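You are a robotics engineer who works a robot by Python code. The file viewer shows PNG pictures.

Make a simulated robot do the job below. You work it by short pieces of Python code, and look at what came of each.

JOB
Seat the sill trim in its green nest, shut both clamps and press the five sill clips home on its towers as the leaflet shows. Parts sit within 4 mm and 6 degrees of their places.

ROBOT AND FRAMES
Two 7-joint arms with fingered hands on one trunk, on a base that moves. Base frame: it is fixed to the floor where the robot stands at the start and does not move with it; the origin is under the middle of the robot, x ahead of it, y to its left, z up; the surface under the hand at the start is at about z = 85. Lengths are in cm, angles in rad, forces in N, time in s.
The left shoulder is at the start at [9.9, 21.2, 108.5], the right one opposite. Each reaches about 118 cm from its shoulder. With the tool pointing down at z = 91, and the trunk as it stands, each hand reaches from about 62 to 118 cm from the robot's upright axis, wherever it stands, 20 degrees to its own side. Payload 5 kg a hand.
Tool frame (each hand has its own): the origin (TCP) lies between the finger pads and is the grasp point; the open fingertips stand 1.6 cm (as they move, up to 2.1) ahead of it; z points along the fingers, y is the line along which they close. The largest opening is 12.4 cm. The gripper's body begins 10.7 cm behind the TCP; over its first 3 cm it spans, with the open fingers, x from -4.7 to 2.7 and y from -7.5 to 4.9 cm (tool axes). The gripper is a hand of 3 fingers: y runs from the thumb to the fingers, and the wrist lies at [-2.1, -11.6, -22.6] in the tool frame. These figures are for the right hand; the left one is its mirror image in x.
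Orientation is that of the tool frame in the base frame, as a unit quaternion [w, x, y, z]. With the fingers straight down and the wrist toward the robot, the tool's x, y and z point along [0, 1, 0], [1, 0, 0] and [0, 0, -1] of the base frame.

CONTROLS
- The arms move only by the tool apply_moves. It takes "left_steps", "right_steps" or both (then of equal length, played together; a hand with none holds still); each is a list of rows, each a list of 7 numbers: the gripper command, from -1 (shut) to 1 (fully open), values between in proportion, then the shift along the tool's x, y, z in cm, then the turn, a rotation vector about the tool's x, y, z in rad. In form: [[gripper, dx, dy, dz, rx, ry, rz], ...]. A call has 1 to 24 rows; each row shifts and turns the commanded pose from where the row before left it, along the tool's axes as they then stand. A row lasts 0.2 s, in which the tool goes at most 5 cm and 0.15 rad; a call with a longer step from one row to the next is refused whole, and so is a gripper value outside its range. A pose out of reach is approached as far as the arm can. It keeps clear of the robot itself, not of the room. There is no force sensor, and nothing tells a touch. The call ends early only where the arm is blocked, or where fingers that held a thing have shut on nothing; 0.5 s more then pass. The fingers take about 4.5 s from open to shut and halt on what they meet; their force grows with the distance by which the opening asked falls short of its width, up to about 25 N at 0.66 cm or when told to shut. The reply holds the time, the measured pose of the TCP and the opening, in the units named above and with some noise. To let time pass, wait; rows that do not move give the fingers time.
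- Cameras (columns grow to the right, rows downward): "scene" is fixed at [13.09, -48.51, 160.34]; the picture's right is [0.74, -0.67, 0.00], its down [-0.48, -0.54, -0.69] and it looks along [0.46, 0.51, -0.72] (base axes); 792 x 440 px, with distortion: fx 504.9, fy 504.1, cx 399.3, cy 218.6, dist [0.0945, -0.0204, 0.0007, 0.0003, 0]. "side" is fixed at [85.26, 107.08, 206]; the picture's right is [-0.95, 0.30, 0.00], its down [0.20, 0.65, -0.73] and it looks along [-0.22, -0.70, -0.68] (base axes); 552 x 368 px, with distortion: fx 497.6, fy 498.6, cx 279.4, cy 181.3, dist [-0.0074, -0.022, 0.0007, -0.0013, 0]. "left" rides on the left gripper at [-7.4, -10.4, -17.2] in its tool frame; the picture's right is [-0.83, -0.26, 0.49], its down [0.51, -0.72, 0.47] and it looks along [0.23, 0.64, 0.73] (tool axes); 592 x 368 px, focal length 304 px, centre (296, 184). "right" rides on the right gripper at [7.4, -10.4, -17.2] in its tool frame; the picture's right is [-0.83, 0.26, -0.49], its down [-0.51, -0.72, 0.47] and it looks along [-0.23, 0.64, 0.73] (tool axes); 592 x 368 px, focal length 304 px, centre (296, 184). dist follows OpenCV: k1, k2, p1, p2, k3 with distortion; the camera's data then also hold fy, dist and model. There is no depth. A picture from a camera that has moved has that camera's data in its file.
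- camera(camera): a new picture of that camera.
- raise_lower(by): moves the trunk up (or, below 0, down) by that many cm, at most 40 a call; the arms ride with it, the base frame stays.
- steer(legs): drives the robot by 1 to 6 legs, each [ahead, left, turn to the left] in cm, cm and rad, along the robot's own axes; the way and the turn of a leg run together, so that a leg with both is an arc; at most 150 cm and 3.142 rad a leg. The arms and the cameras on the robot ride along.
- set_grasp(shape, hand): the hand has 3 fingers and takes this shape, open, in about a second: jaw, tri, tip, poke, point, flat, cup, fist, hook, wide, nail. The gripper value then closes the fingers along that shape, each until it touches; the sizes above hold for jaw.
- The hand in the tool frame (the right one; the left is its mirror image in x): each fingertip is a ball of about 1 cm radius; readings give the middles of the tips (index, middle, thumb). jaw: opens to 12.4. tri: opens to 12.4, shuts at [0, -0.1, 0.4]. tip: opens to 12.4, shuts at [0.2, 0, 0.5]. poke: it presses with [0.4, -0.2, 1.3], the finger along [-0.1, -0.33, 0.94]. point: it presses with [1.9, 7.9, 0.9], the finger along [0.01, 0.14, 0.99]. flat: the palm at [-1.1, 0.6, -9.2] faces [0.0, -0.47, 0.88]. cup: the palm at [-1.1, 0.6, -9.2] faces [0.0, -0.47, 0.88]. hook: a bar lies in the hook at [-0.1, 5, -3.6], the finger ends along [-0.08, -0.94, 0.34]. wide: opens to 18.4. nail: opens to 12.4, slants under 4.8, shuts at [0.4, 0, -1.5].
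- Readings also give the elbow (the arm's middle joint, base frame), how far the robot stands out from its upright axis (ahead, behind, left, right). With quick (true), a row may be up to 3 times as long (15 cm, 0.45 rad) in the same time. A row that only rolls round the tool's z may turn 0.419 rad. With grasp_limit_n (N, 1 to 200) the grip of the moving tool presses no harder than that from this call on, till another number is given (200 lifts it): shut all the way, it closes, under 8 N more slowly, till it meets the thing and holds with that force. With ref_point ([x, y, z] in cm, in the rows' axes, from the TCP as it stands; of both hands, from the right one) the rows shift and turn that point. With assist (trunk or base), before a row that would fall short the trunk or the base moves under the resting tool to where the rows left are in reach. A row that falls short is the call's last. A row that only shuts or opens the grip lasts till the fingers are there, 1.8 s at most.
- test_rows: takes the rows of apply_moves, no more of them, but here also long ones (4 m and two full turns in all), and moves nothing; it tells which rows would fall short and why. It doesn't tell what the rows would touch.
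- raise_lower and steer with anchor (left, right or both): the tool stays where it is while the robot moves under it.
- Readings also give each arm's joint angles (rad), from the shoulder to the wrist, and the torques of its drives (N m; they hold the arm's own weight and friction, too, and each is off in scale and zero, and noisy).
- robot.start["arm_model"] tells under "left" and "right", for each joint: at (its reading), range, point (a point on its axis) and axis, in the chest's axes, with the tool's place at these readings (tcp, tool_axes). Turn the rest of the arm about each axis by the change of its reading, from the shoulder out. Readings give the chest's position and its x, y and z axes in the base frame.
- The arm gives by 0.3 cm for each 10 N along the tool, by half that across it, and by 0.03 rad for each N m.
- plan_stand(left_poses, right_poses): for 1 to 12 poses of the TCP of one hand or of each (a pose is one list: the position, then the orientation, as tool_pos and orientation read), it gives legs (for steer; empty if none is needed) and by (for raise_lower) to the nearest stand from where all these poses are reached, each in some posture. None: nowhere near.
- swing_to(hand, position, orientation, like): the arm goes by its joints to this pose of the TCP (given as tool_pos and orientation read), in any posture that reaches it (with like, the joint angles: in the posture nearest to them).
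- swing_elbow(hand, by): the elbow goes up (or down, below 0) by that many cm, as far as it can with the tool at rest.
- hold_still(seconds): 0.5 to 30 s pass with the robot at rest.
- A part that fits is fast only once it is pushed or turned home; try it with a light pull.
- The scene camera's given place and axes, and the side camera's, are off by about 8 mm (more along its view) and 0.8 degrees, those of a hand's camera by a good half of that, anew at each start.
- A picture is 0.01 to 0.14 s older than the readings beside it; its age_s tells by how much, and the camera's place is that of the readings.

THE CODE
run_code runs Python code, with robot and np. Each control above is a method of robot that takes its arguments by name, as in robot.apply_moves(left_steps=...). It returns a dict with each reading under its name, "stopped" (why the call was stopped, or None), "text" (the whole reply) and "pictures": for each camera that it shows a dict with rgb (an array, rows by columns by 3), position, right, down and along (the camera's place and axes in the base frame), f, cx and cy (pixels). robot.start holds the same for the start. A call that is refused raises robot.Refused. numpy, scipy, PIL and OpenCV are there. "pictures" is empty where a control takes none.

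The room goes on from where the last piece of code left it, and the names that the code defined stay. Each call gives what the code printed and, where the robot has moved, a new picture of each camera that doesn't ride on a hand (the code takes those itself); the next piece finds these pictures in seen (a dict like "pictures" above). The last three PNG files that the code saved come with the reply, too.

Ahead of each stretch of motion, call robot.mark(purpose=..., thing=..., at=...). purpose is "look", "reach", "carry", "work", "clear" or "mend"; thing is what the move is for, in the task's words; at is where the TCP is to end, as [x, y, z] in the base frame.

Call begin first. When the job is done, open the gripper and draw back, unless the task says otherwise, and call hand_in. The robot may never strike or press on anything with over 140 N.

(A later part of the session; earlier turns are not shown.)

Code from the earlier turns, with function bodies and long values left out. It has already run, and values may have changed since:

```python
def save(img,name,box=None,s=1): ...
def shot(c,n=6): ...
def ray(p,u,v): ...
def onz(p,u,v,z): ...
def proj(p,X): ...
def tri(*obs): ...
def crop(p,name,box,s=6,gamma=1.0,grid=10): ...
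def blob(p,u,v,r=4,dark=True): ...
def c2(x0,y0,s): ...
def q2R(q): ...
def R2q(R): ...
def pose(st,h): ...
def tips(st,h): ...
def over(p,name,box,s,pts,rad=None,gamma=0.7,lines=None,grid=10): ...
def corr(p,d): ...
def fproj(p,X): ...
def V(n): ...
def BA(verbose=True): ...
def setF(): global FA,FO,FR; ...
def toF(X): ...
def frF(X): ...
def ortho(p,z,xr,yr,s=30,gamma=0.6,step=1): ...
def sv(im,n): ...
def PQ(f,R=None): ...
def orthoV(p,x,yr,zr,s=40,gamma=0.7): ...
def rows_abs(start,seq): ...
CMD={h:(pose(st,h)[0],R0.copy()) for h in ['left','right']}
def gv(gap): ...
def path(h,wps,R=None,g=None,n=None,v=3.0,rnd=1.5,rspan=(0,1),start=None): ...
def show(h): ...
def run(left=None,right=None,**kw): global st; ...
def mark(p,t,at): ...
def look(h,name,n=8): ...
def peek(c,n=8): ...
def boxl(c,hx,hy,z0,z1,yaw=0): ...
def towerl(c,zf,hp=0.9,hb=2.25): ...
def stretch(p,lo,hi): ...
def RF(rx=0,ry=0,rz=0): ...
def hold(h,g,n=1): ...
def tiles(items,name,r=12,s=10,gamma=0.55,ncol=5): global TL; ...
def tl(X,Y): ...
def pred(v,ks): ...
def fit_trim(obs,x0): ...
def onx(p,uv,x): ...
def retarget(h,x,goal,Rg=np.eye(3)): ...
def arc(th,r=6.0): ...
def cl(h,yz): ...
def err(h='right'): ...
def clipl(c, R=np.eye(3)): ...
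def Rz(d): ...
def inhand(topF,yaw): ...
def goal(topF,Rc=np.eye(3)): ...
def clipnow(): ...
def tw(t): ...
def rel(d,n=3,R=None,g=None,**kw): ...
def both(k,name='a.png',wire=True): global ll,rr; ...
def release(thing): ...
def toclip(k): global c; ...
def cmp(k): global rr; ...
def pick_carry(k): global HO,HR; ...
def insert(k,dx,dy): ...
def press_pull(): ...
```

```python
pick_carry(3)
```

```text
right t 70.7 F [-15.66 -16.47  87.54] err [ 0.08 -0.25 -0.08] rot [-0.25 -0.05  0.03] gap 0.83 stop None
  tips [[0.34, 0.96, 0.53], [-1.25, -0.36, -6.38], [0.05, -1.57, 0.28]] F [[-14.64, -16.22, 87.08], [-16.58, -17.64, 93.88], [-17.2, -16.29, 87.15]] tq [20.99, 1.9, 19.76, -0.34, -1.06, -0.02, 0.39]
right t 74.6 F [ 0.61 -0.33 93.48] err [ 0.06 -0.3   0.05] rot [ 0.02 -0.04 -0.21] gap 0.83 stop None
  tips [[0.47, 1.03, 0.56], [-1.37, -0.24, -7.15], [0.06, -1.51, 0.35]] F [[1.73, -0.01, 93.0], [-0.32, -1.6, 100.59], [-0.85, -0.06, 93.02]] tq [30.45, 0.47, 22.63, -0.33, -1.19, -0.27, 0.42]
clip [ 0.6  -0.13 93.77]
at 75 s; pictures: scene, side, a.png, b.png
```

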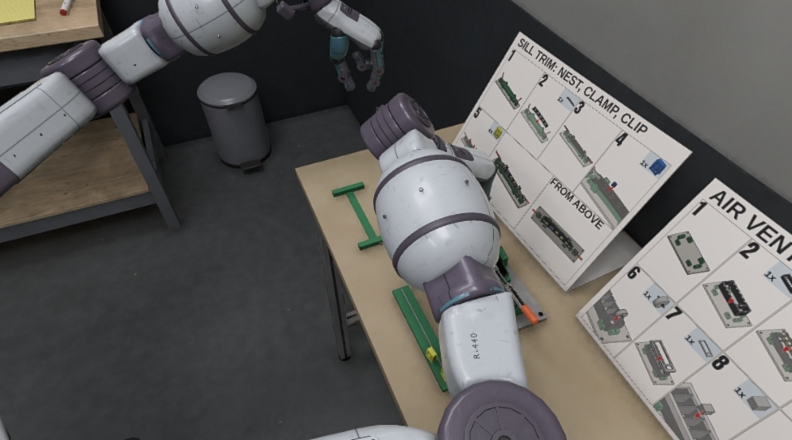

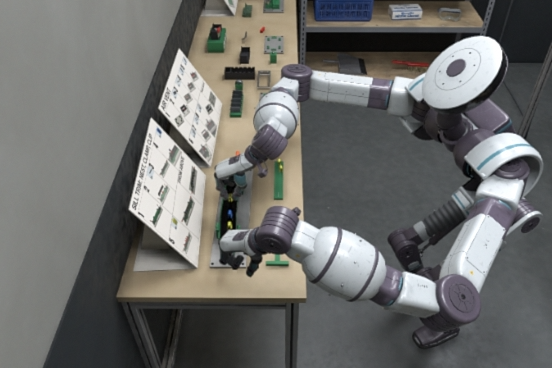

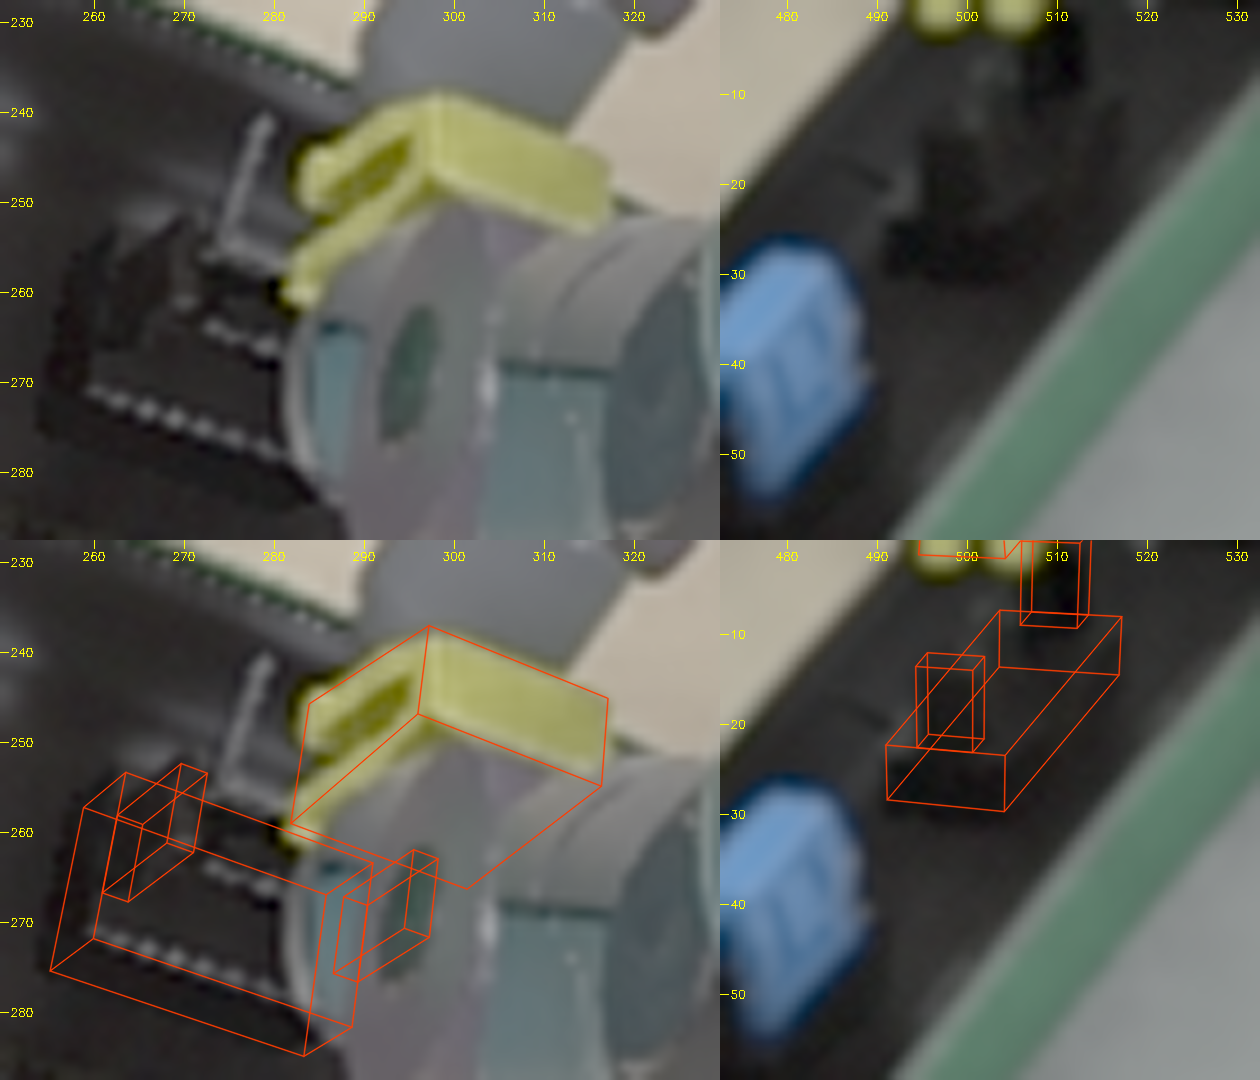

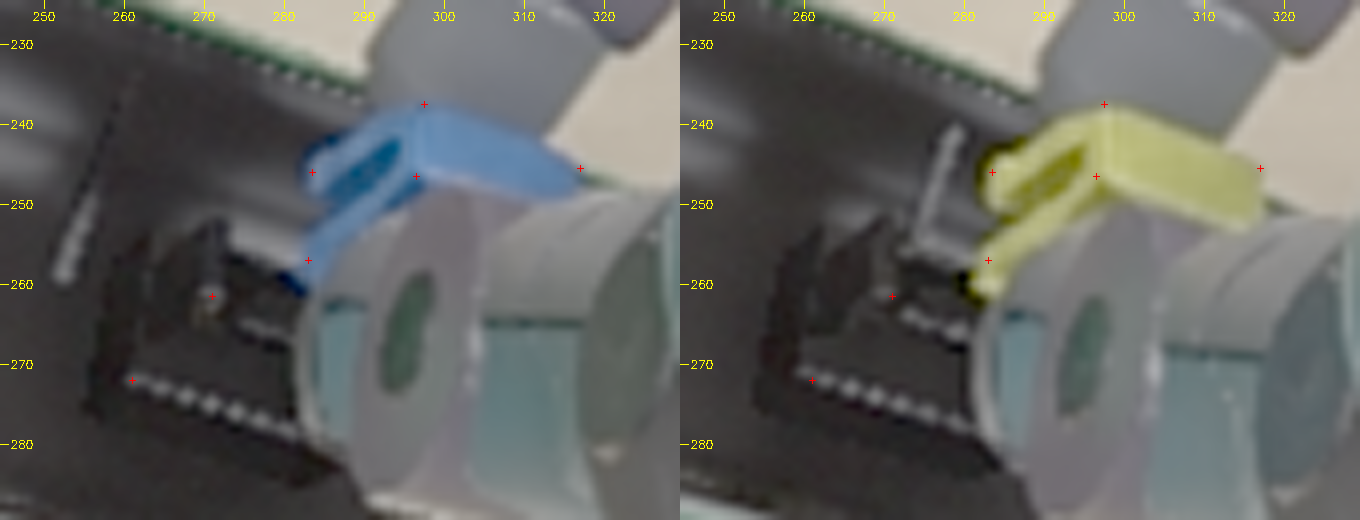

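```python
insert(3,.12,.15);both(3)
```

```text
right t 76.1 F [ 0.74 -0.14 91.17] err [ 0.06 -0.26  0.19] rot [ 0.02 -0.04 -0.21] gap 0.8 stop None
  tips [[0.47, 1.03, 0.56], [-1.37, -0.24, -7.15], [0.11, -1.58, 0.33]] F [[1.86, 0.17, 90.69], [-0.2, -1.41, 98.28], [-0.78, 0.19, 90.73]] tq [27.85, 1.26, 20.53, -0.03, -0.61, -0.42, 0.44]
clip [ 0.72  0.05 91.46]
at 76 s; pictures: scene, side, a.png
```

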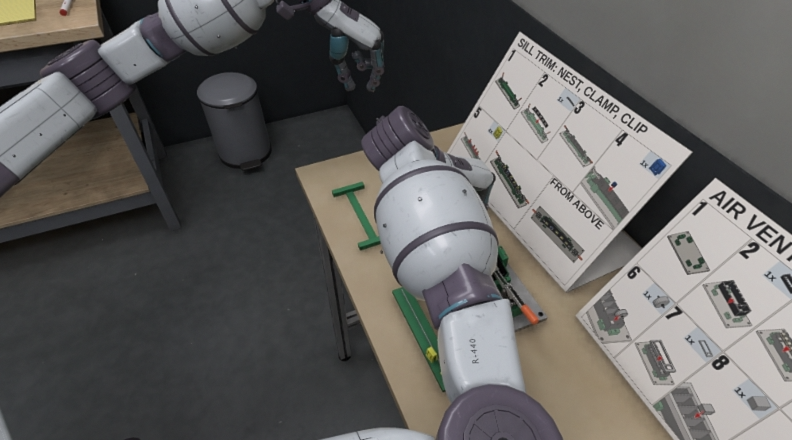

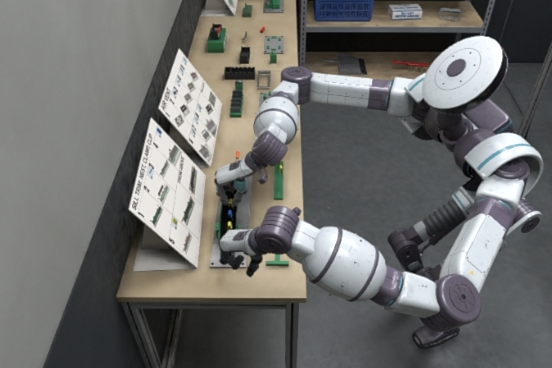

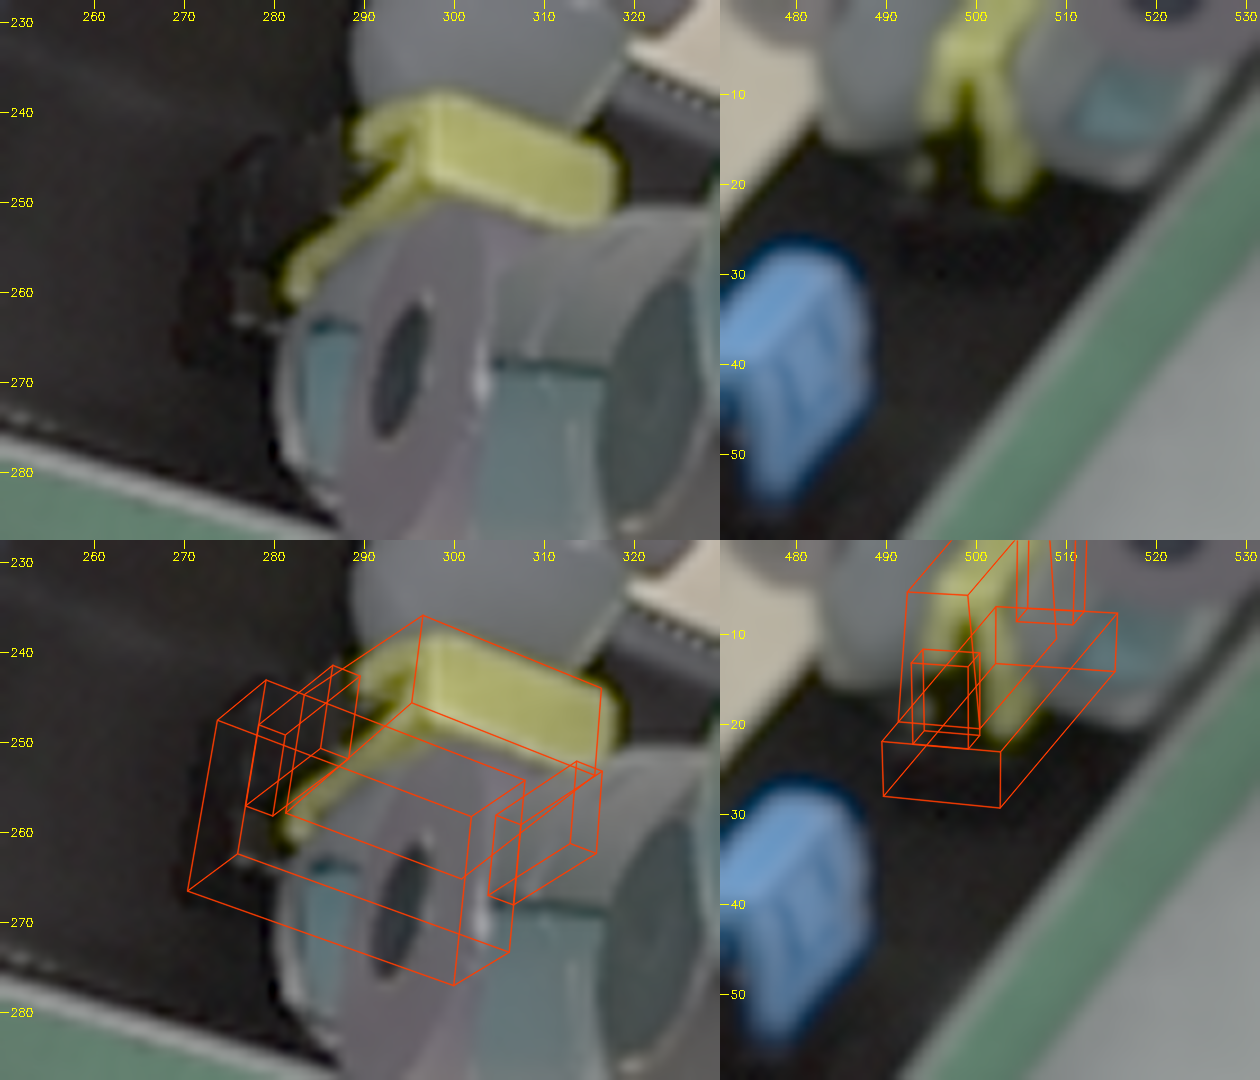

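```python
def press_pull():
    a=peek('right');rel((0,0,-.65),3,grasp_limit_n=25);b=peek('right');rel((0,0,1.15),4);d=peek('right')
    sv(np.hstack([crop(q,'a.png',(265,228,325,273),7,.4) for q in (a,b,d)]),'a.png')
press_pull()
```

```text
right t 77.0 F [ 0.69 -0.11 91.16] err [ 0.01 -0.24  0.83] rot [ 0.03 -0.2  -0.14] gap 0.69 stop None
  tips [[0.36, 0.94, 0.47], [-1.37, -0.24, -7.15], [-0.13, -1.46, 0.17]] F [[1.7, 0.11, 90.76], [-0.26, -1.39, 98.27], [-0.76, -0.04, 90.88]] tq [24.43, 1.46, 16.03, -0.55, 0.2, 0.0, 0.26]
right t 78.0 F [ 0.8   0.02 91.12] err [ 0.13 -0.11 -0.36] rot [-0.07  0.03 -0.05] gap 0.65 stop None
  tips [[0.36, 0.94, 0.47], [-1.37, -0.24, -7.15], [0.0, -1.49, 0.21]] F [[1.81, 0.24, 90.72], [-0.12, -1.25, 98.23], [-0.66, 0.22, 90.81]] tq [33.46, 1.07, 26.17, -0.57, -2.04, -0.14, 0.47]
at 78 s; pictures: scene, side, a.png
```

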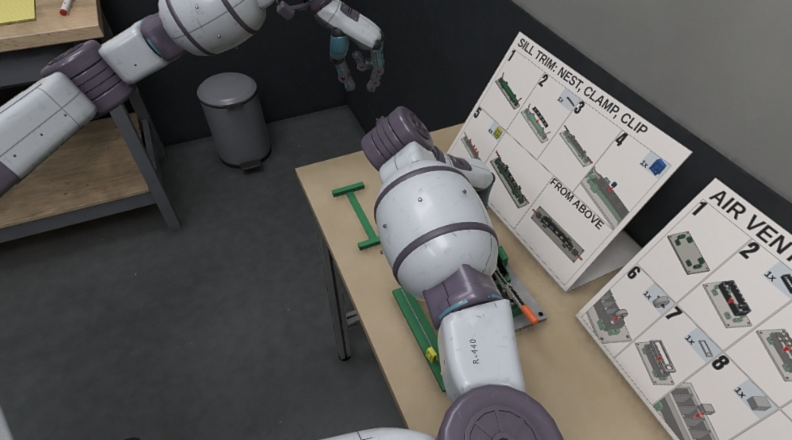

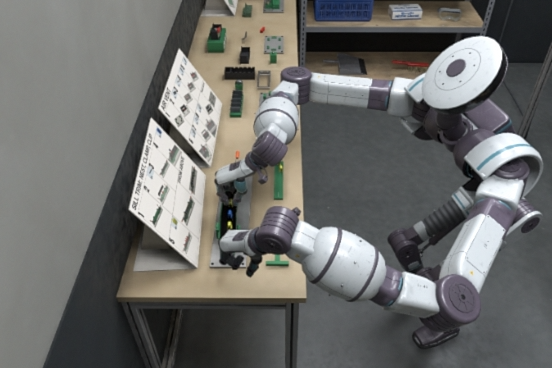

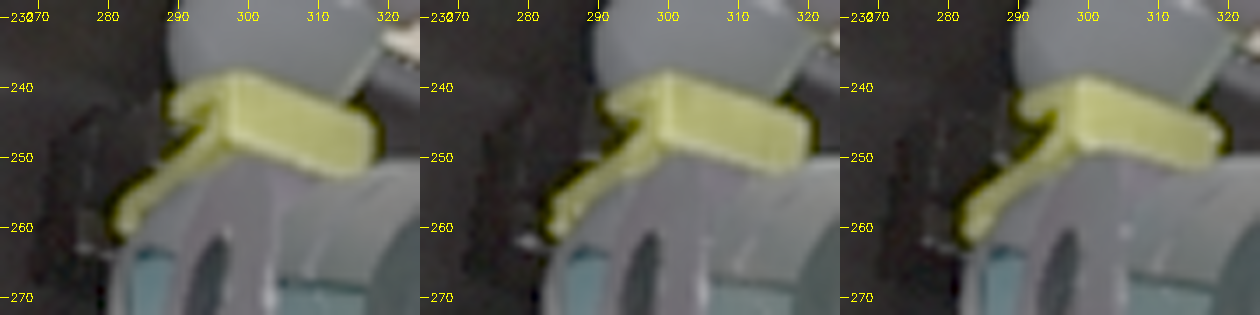

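```python
E0=FR@np.array([.06,-.26,-.03])
release('yellow sill clip');toclip(4)
```

```text
right t 79.5 F [ 0.54 -0.05 91.2 ] err [-0.14 -0.17  0.07] rot [-0.15 -0.06 -0.05] gap 1.81 stop None
  tips [[0.24, 1.66, 0.56], [-1.33, -0.41, -6.66], [-0.01, -2.01, 0.34]] F [[2.25, -0.05, 90.76], [-0.52, -1.25, 97.81], [-1.42, 0.22, 90.72]] tq [30.17, 1.25, 22.94, -0.11, -1.06, -0.3, 0.42]
right t 83.1 F [-15.73 -21.57  87.49] err [ 0.12 -0.26 -0.14] rot [ 0.2  -0.24 -0.19] gap 2.34 stop None
  tips [[0.18, 2.2, 0.48], [-1.31, -0.44, -5.75], [-0.07, -2.21, 0.39]] F [[-13.5, -21.4, 87.17], [-16.6, -22.9, 93.19], [-17.9, -21.63, 86.94]] tq [17.88, 3.07, 19.38, 0.11, -1.0, -0.45, 0.47]
at 83 s; pictures: scene, side, a.png, b.png
```

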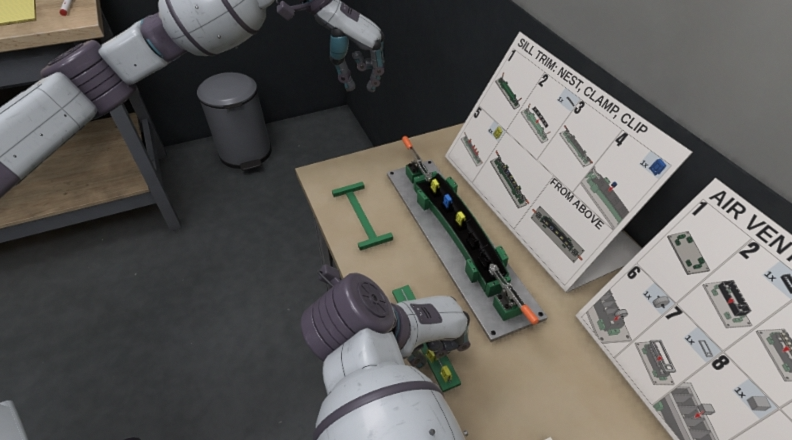

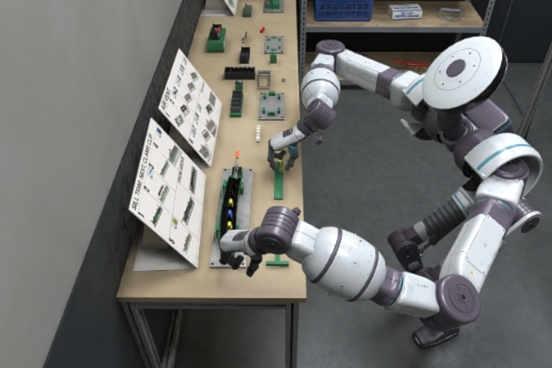

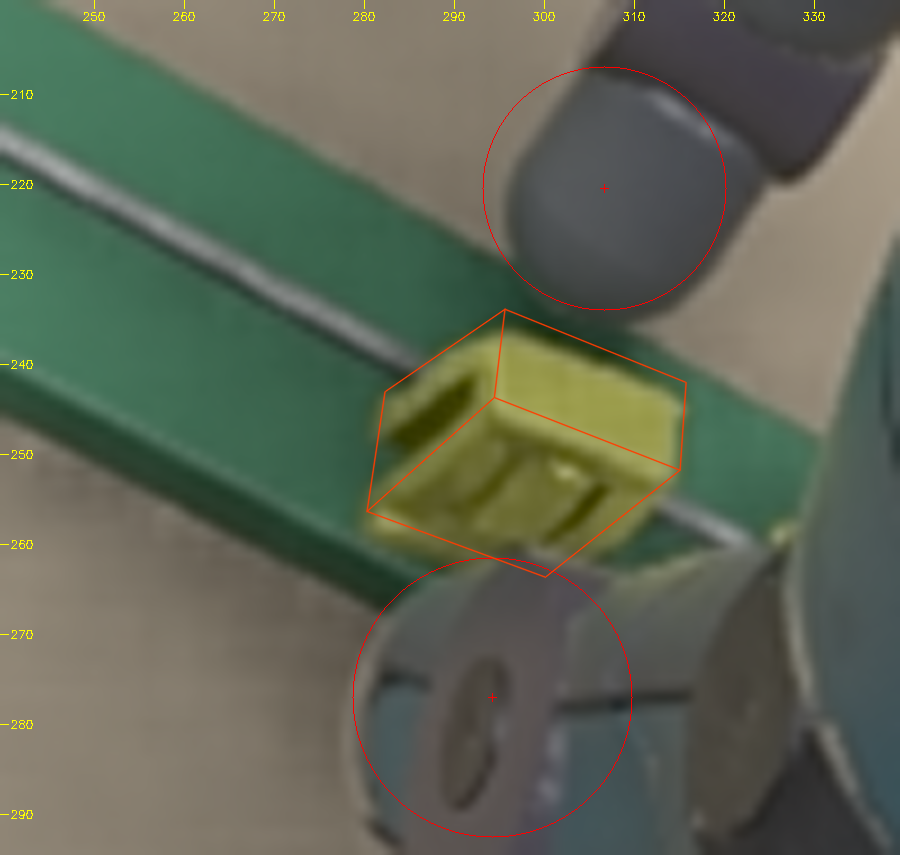

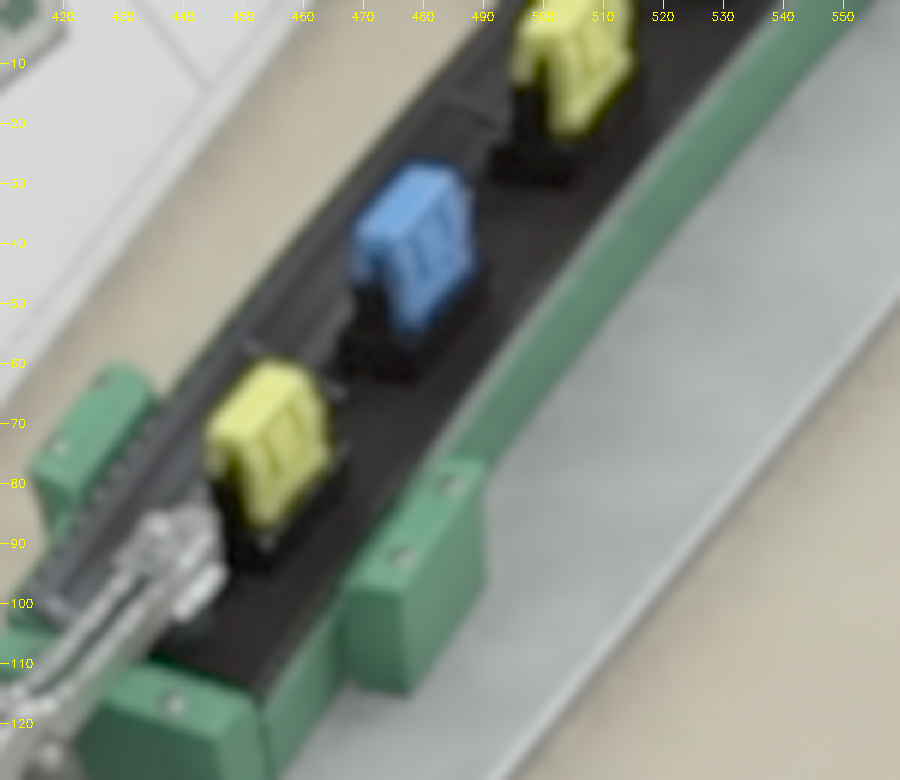

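```python
pick_carry(4)
```

```text
right t 84.6 F [-15.76 -21.55  87.5 ] err [ 0.09 -0.24 -0.13] rot [ 0.2  -0.24 -0.19] gap 0.78 stop None
  tips [[0.41, 1.25, 0.52], [-1.34, -0.6, -6.32], [-0.01, -1.31, 0.27]] F [[-14.47, -21.14, 87.08], [-16.83, -22.91, 93.75], [-17.04, -21.55, 87.13]] tq [17.46, 3.24, 19.68, -0.67, -1.19, -0.34, 0.5]
right t 88.3 F [ 0.32 -5.16 93.54] err [-0.05 -0.15  0.1 ] rot [ 0.01  0.25 -0.31] gap 0.73 stop None
  tips [[0.41, 1.25, 0.52], [-1.35, -0.3, -7.08], [0.19, -1.39, 0.26]] F [[1.65, -4.94, 93.1], [-0.63, -6.39, 100.59], [-1.0, -4.78, 93.19]] tq [28.99, 1.29, 23.22, -0.87, -1.16, -0.48, 0.51]
at 88 s; pictures: scene, side, b.png
```

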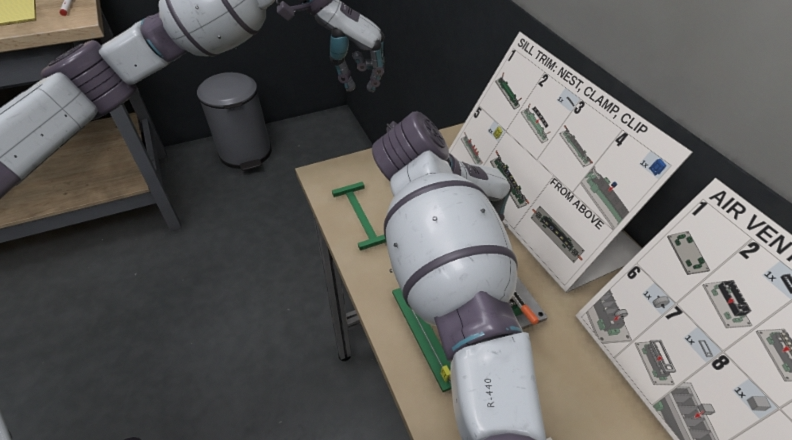

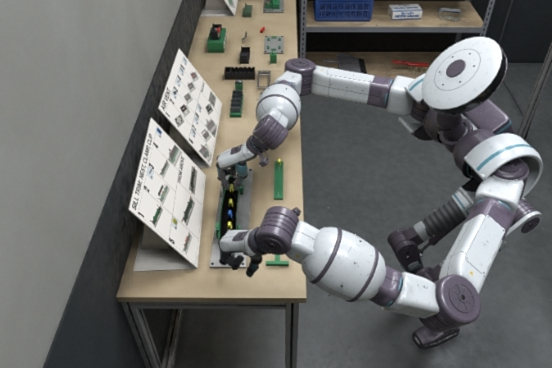

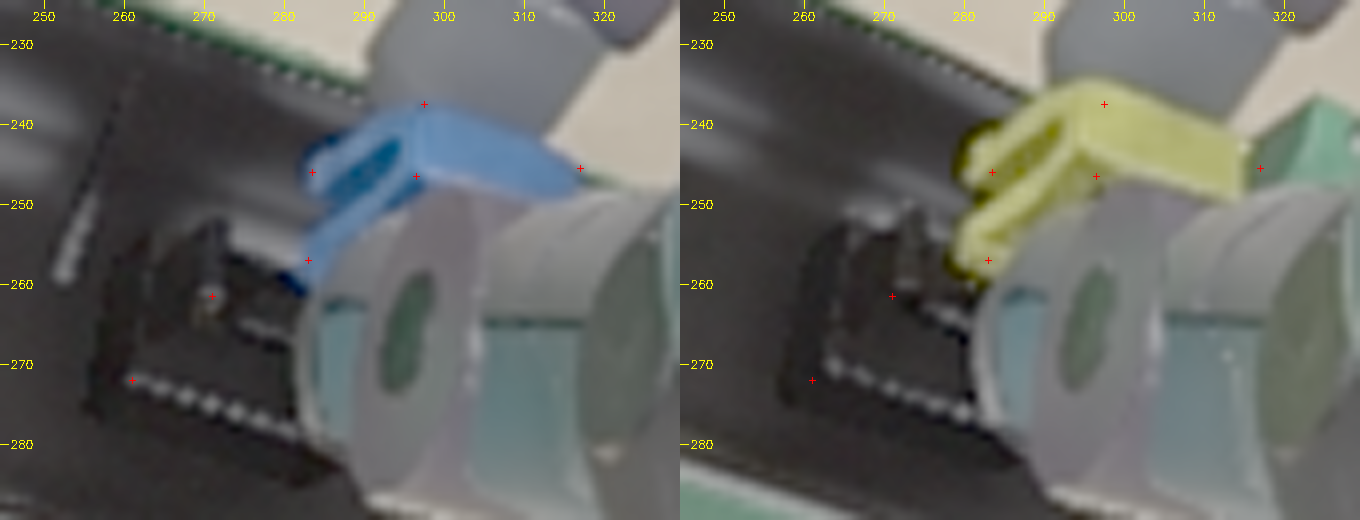

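```python
insert(4,.08,-.31);crop(peek('right'),'a.png',(255,225,330,280),9,.4)
```

```text
right t 90.0 F [ 0.53 -5.53 91.27] err [ 0.07 -0.2   0.28] rot [-0.08  0.16 -0.05] gap 0.66 stop None
  tips [[0.41, 1.25, 0.52], [-1.35, -0.3, -7.08], [0.19, -1.39, 0.26]] F [[1.86, -5.3, 90.83], [-0.43, -6.74, 98.32], [-0.8, -5.15, 90.92]] tq [26.39, 1.89, 20.2, -0.35, -0.94, -0.23, 0.41]
at 90 s; pictures: scene, side, a.png
```

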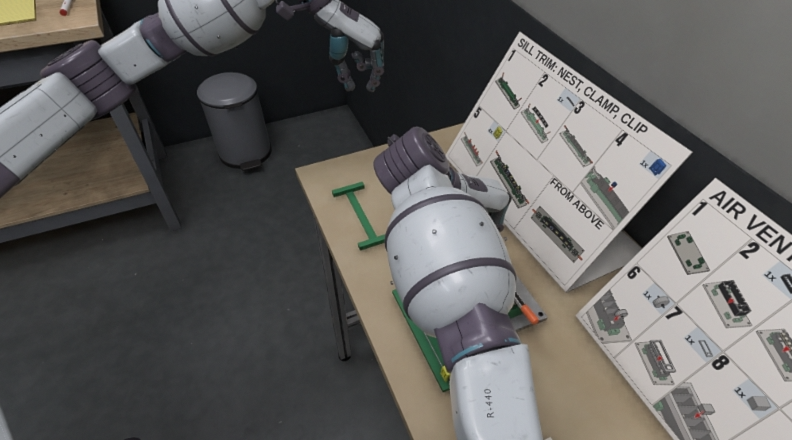

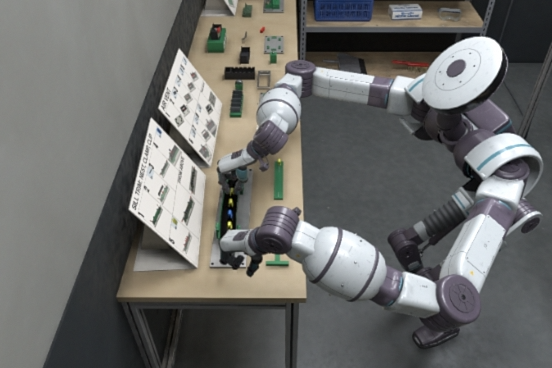

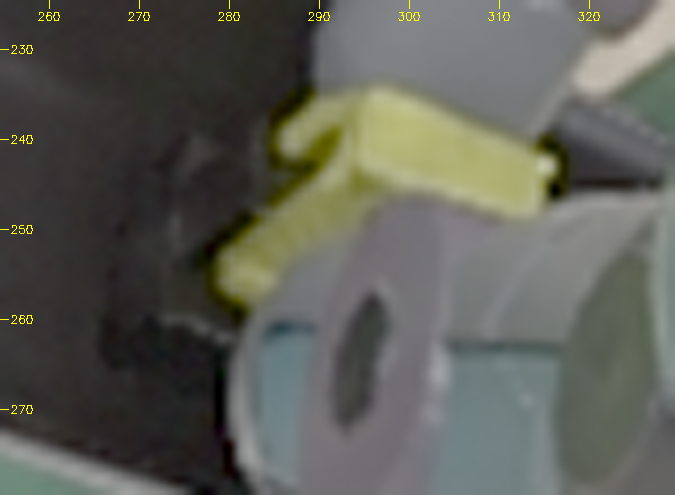

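```python
press_pull()
```

```text
right t 90.8 F [ 0.39 -5.36 91.11] err [-0.06 -0.04  0.77] rot [ 0.37 -0.21 -0.19] gap 0.66 stop None
  tips [[0.31, 1.17, 0.49], [-1.35, -0.3, -7.08], [0.08, -1.32, 0.28]] F [[1.62, -5.23, 90.71], [-0.61, -6.63, 98.14], [-0.88, -5.1, 90.74]] tq [21.98, 2.04, 16.26, -1.23, -0.09, 0.24, 0.33]
right t 91.8 F [ 0.42 -5.47 91.21] err [-0.04 -0.15 -0.28] rot [-0.    0.25 -0.05] gap 0.61 stop None
  tips [[0.31, 1.17, 0.49], [-1.35, -0.3, -7.08], [0.09, -1.35, 0.34]] F [[1.65, -5.33, 90.8], [-0.53, -6.7, 98.26], [-0.88, -5.2, 90.78]] tq [31.01, 2.57, 24.73, -1.34, -1.76, 0.79, 0.38]
at 92 s; pictures: scene, side, a.png
```

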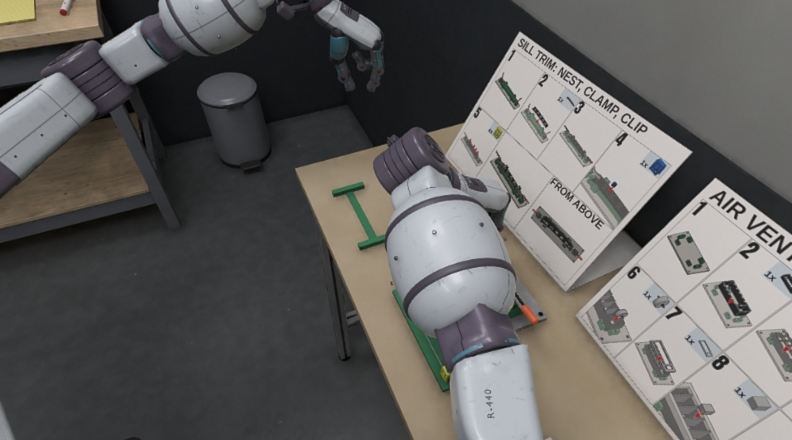

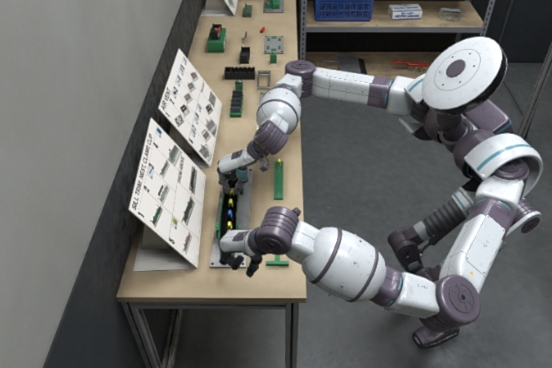

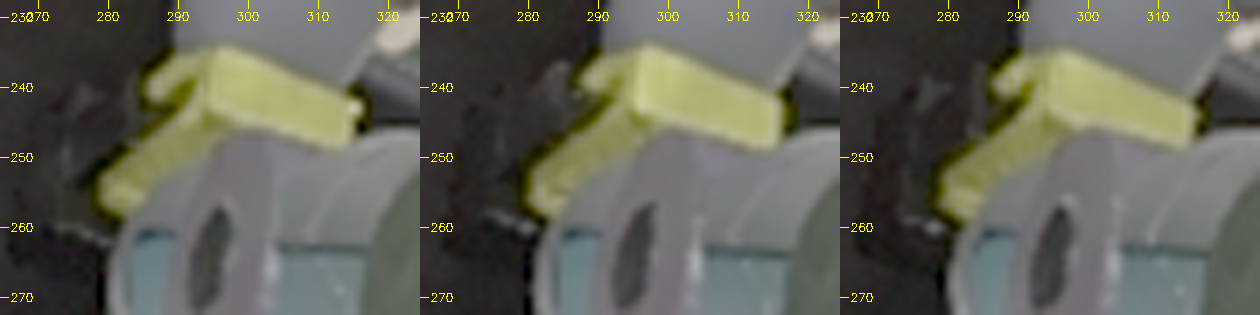

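```python
E0=FR@np.array([.02,-.2,-.03])
release('yellow sill clip');toclip(5)
crop(peek('right'),'b.png',(0,0,330,130),4,.5)
```

```text
right t 93.5 F [ 0.5  -5.47 91.2 ] err [ 0.05 -0.15  0.06] rot [ 0.03 -0.07 -0.05] gap 1.44 stop None
  tips [[0.21, 1.69, 0.52], [-1.29, -0.38, -6.39], [0.12, -1.89, 0.43]] F [[2.24, -5.51, 90.8], [-0.51, -6.64, 97.55], [-1.32, -5.1, 90.64]] tq [29.14, 0.93, 22.86, -0.22, -1.04, -0.29, 0.48]
right t 97.1 F [-15.06 -25.16  87.64] err [ 0.09 -0.17  0.01] rot [ 0.16 -0.09  0.12] gap 2.3 stop None
  tips [[0.25, 2.26, 0.53], [-1.35, -0.44, -5.64], [0.03, -2.36, 0.38]] F [[-12.75, -25.15, 87.27], [-16.03, -26.45, 93.23], [-17.37, -24.89, 87.09]] tq [17.23, 3.9, 20.16, -0.44, -0.97, -0.39, 0.37]
at 97 s; pictures: scene, side, a.png, b.png
```

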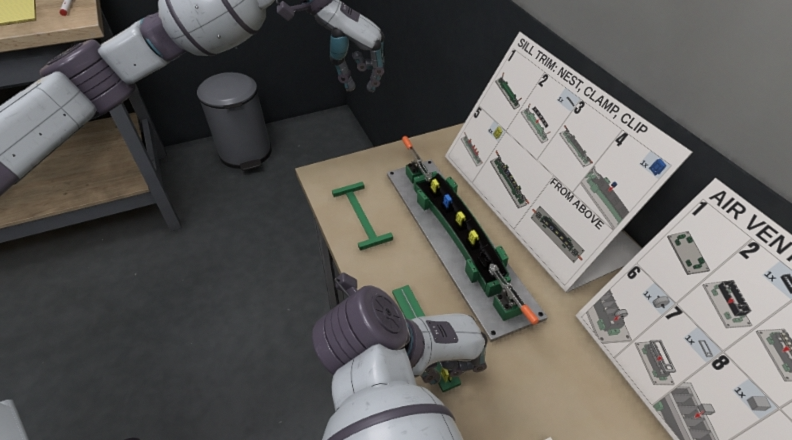

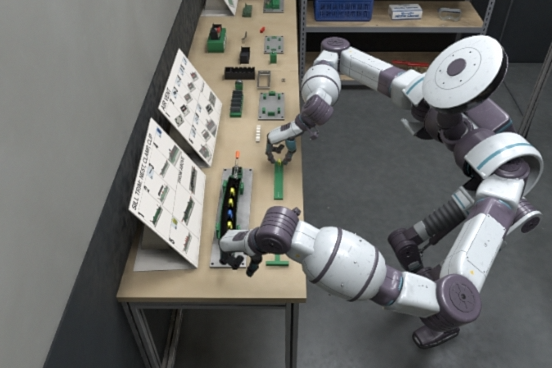

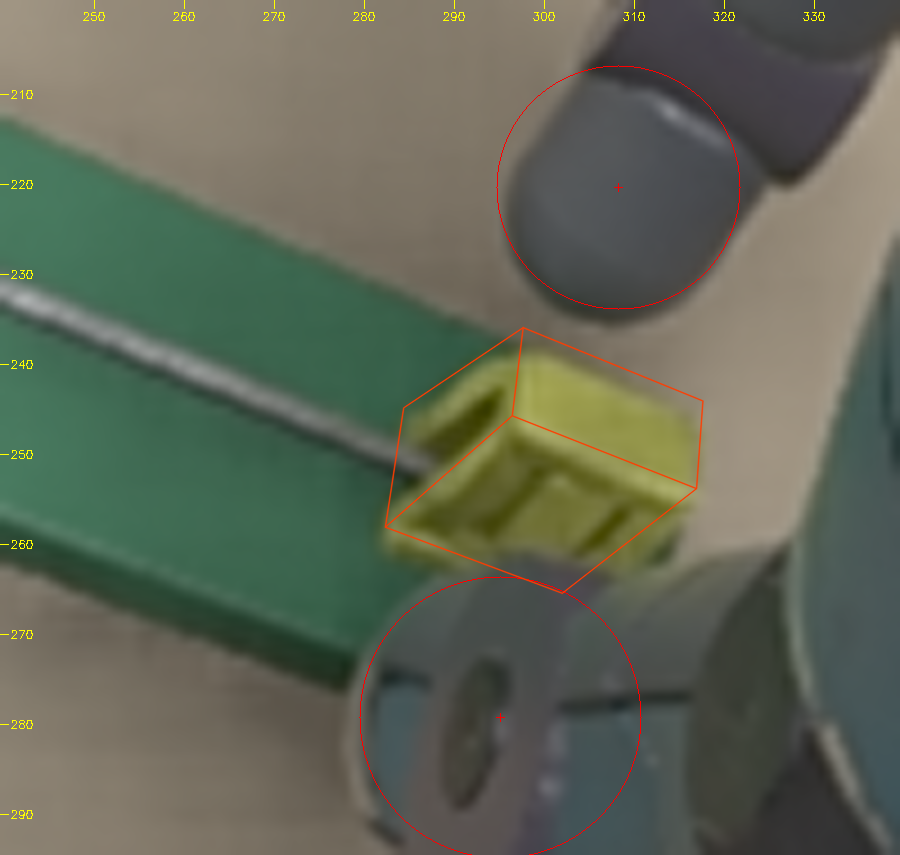

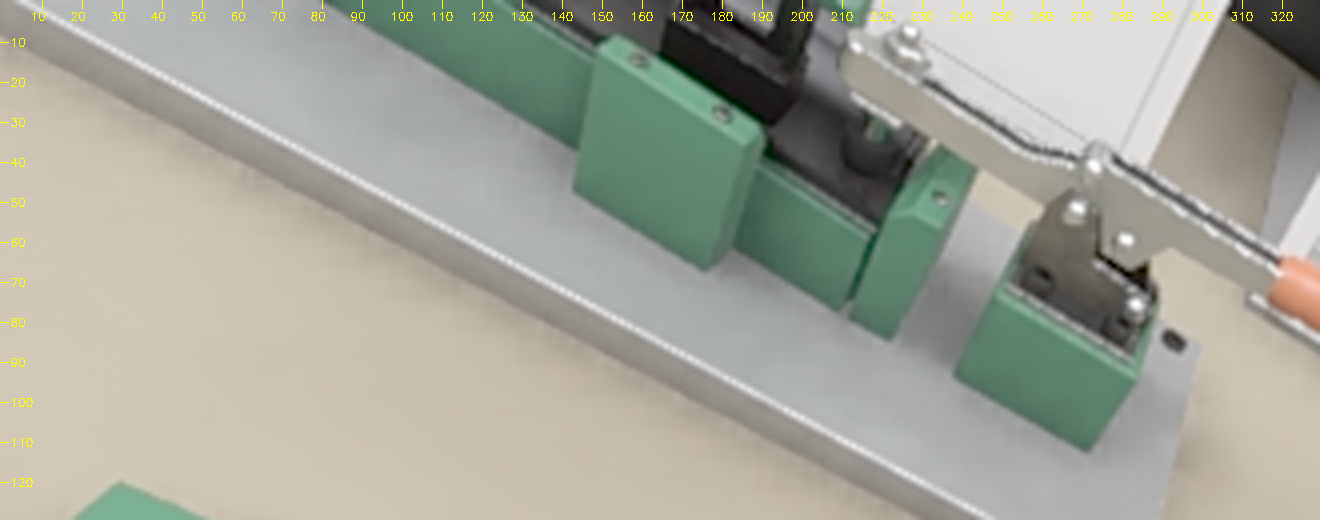

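```python
pick_carry(5)
```

```text
right t 98.6 F [-15.06 -25.15  87.69] err [ 0.09 -0.16  0.06] rot [ 0.16 -0.09  0.12] gap 0.88 stop None
  tips [[0.38, 1.19, 0.53], [-1.32, -0.5, -6.45], [-0.01, -1.41, 0.32]] F [[-13.8, -24.9, 87.25], [-16.15, -26.41, 94.08], [-16.44, -25.02, 87.27]] tq [17.04, 3.16, 19.8, -0.17, -1.07, -0.35, 0.43]
right t 102.5 F [ -0.03 -10.16  93.43] err [-0.14 -0.13 -0.01] rot [-0.2   0.11  0.1 ] gap 0.84 stop None
  tips [[0.46, 1.14, 0.55], [-1.3, -0.15, -7.15], [0.06, -1.37, 0.33]] F [[1.2, -9.86, 92.96], [-0.84, -11.36, 100.55], [-1.35, -9.91, 93.01]] tq [27.99, 1.37, 22.85, -0.26, -1.1, -0.49, 0.5]
at 102 s; pictures: scene, side, b.png
```

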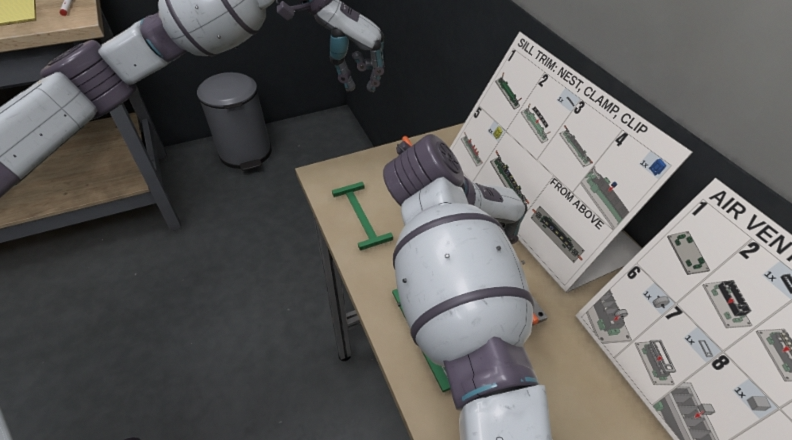

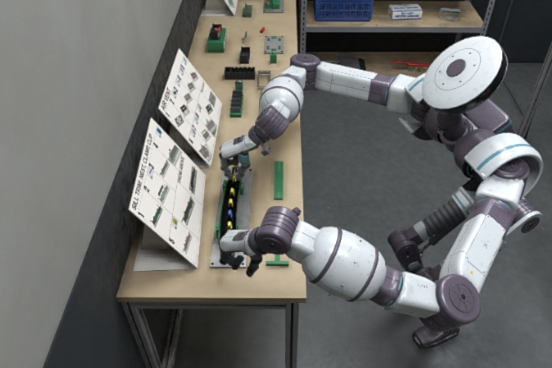

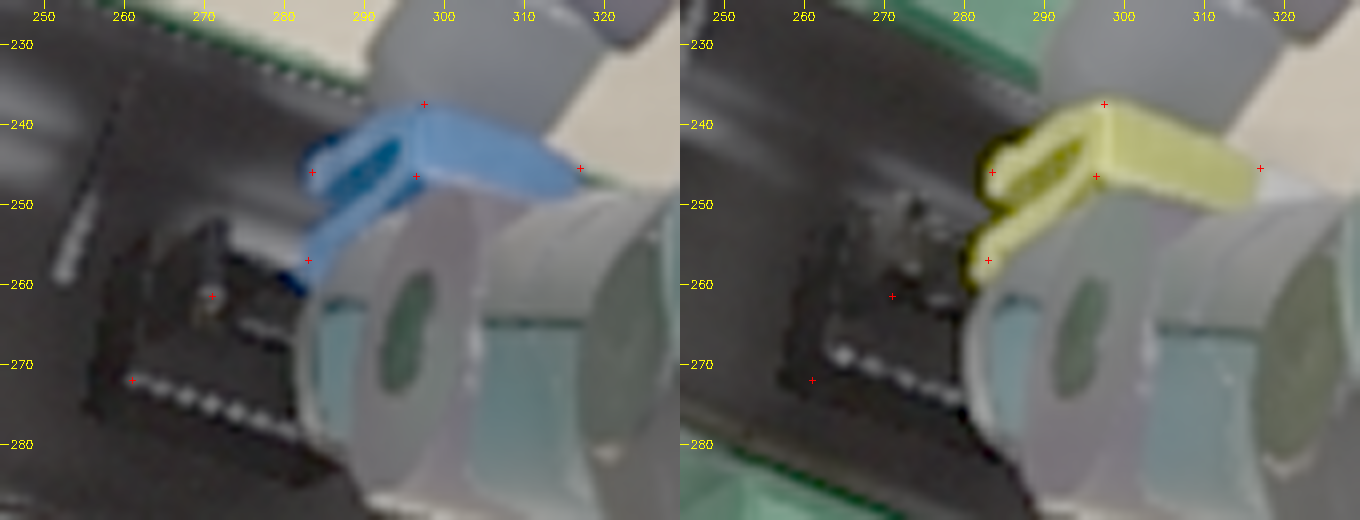

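```python
mark('work','yellow sill clip',CMD['right'][0]-[0,0,2.3])
rel([(.3,-.16,-.5),(.3,-.16,-1.2)],4)
crop(peek('right'),'a.png',(250,228,330,288),9,.45)
```

```text
right t 103.7 F [  0.42 -10.42  92.57] err [ 0.   -0.23  0.33] rot [ 0.24 -0.26 -0.04] gap 0.84 stop None
  tips [[0.39, 1.21, 0.48], [-1.3, -0.15, -7.15], [0.06, -1.37, 0.33]] F [[1.7, -10.2, 92.18], [-0.44, -11.67, 99.68], [-0.9, -10.17, 92.14]] tq [24.34, 1.24, 19.7, -0.6, -0.48, -0.14, 0.35]
at 104 s; pictures: scene, side, a.png
```

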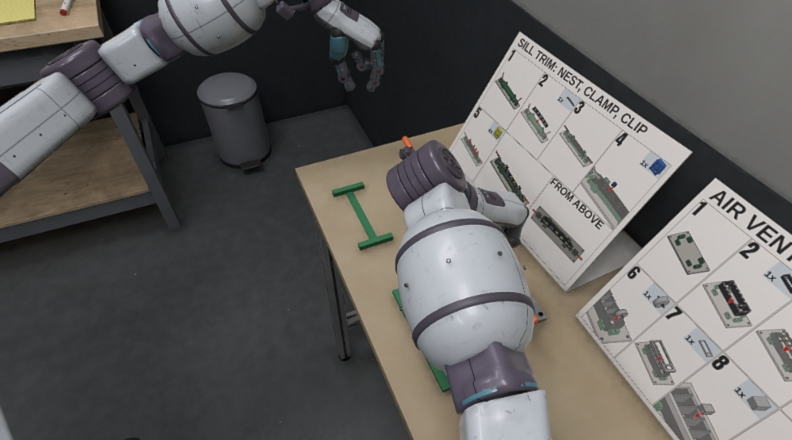

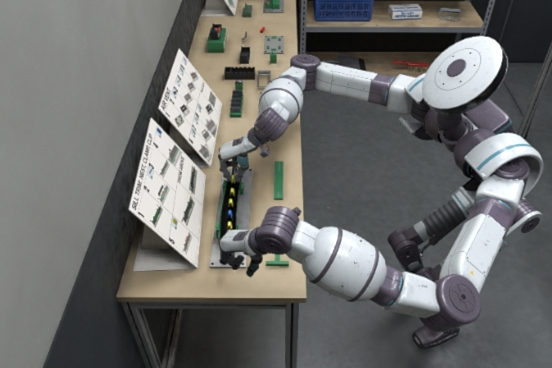

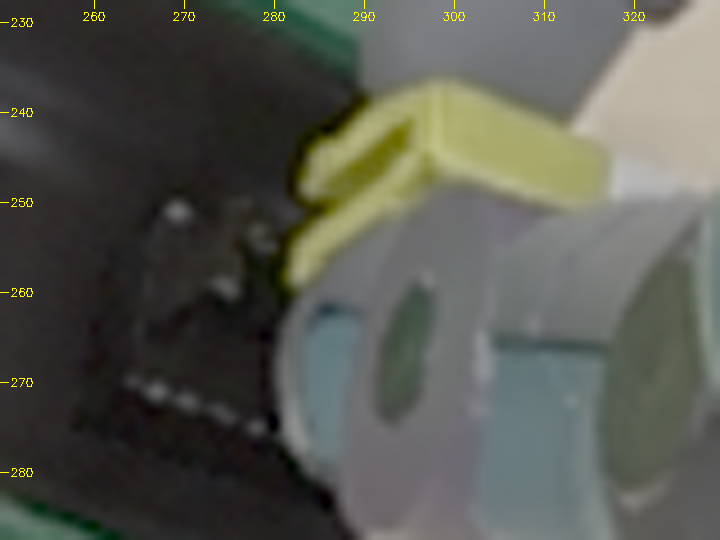

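```python
mark('mend','yellow sill clip',CMD['right'][0]+FR@[-.25,.15,.6])
rel([(0,0,.45),(-.25,.15,.6)],3)
cmp(5)
pp=np.mean([toF(robot.camera(camera='right')['pictures']['right']['position']) for i in range(3)],0);print(pp,toF(CMD['right'][0]))
```

```text
right t 104.7 F [  0.13 -10.17  92.82] err [-0.04 -0.13 -0.02] rot [ 0.14 -0.02  0.05] gap 0.83 stop None
  tips [[0.39, 1.21, 0.48], [-1.3, -0.15, -7.15], [0.06, -1.37, 0.33]] F [[1.41, -9.95, 92.43], [-0.7, -11.41, 99.93], [-1.2, -9.92, 92.4]] tq [27.18, 1.55, 22.91, -0.32, -1.11, -0.41, 0.42]
[-10.15  -1.34 109.11] [  0.16 -10.04  92.84]
at 105 s; pictures: scene, side, b.png
```

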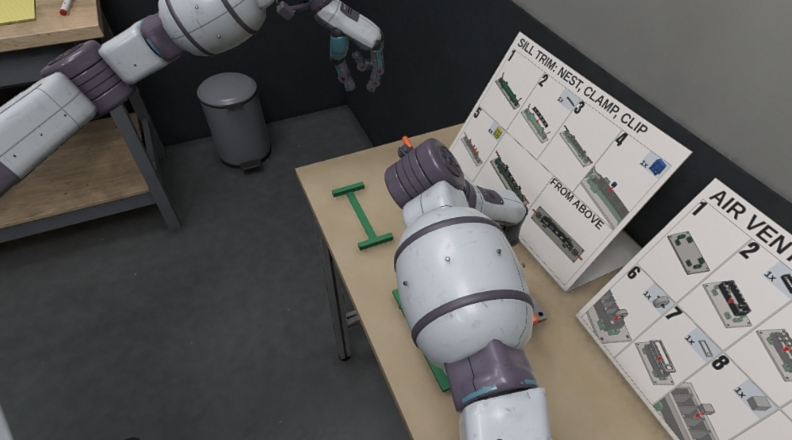

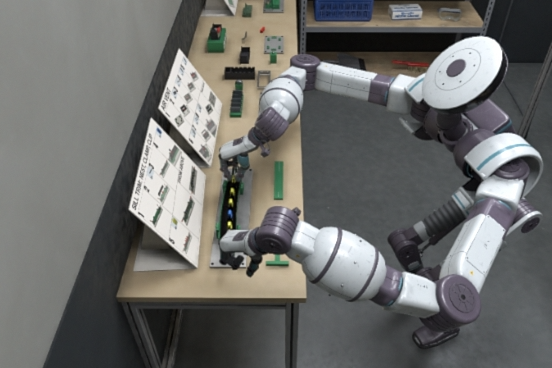

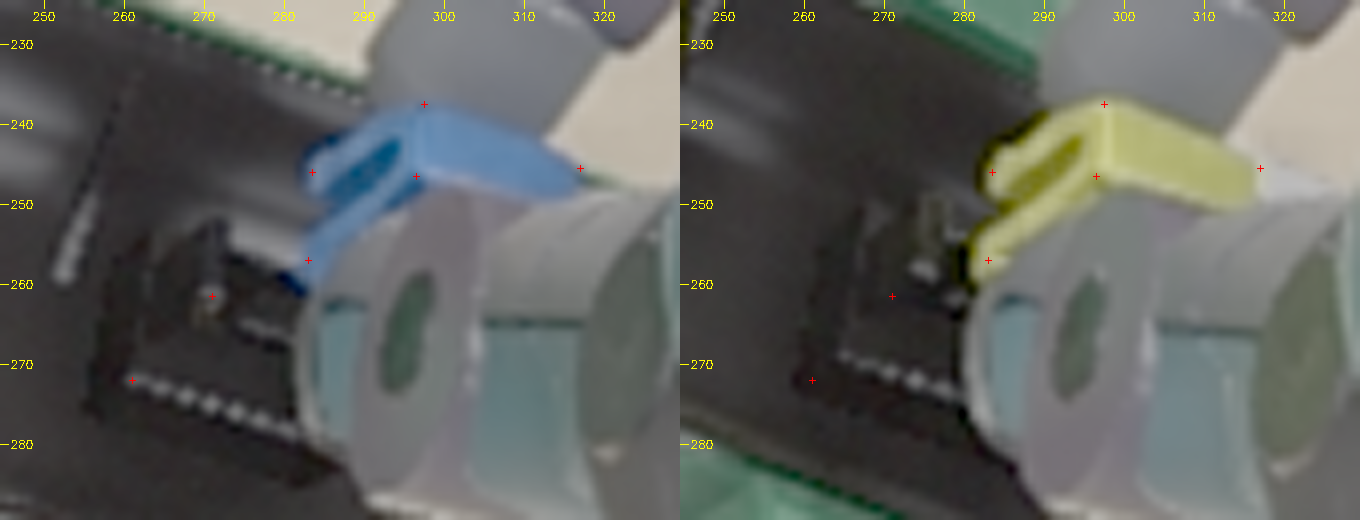

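```python
mark('work','yellow sill clip',CMD['right'][0]-[0,0,1.7])
rel((0,0,-.8),3)
e=err()[2];print(e)
if e<0.3: rel((0,0,-1.05),3)
crop(peek('right'),'a.png',(250,228,330,288),9,.45)
```

```text
right t 105.5 F [  0.39 -10.15  91.91] err [ 0.23 -0.12 -0.13] rot [0.05 0.05 0.11] gap 0.83 stop None
  tips [[0.39, 1.21, 0.48], [-1.3, -0.15, -7.15], [0.06, -1.37, 0.33]] F [[1.68, -9.94, 91.52], [-0.42, -11.38, 99.03], [-0.93, -9.91, 91.49]] tq [27.25, 1.86, 23.04, 0.06, -1.09, -0.54, 0.49]
-0.13320692943156587
right t 106.6 F [  0.24 -10.15  91.3 ] err [ 0.07 -0.12  0.31] rot [ 0.22 -0.1   0.12] gap 0.83 stop None
  tips [[0.41, 1.08, 0.52], [-1.3, -0.15, -7.15], [0.06, -1.37, 0.33]] F [[1.4, -9.9, 90.86], [-0.6, -11.41, 98.41], [-1.09, -9.91, 90.87]] tq [24.85, 2.76, 19.61, -1.12, -0.67, 0.54, 0.27]
at 107 s; pictures: scene, side, a.png
```

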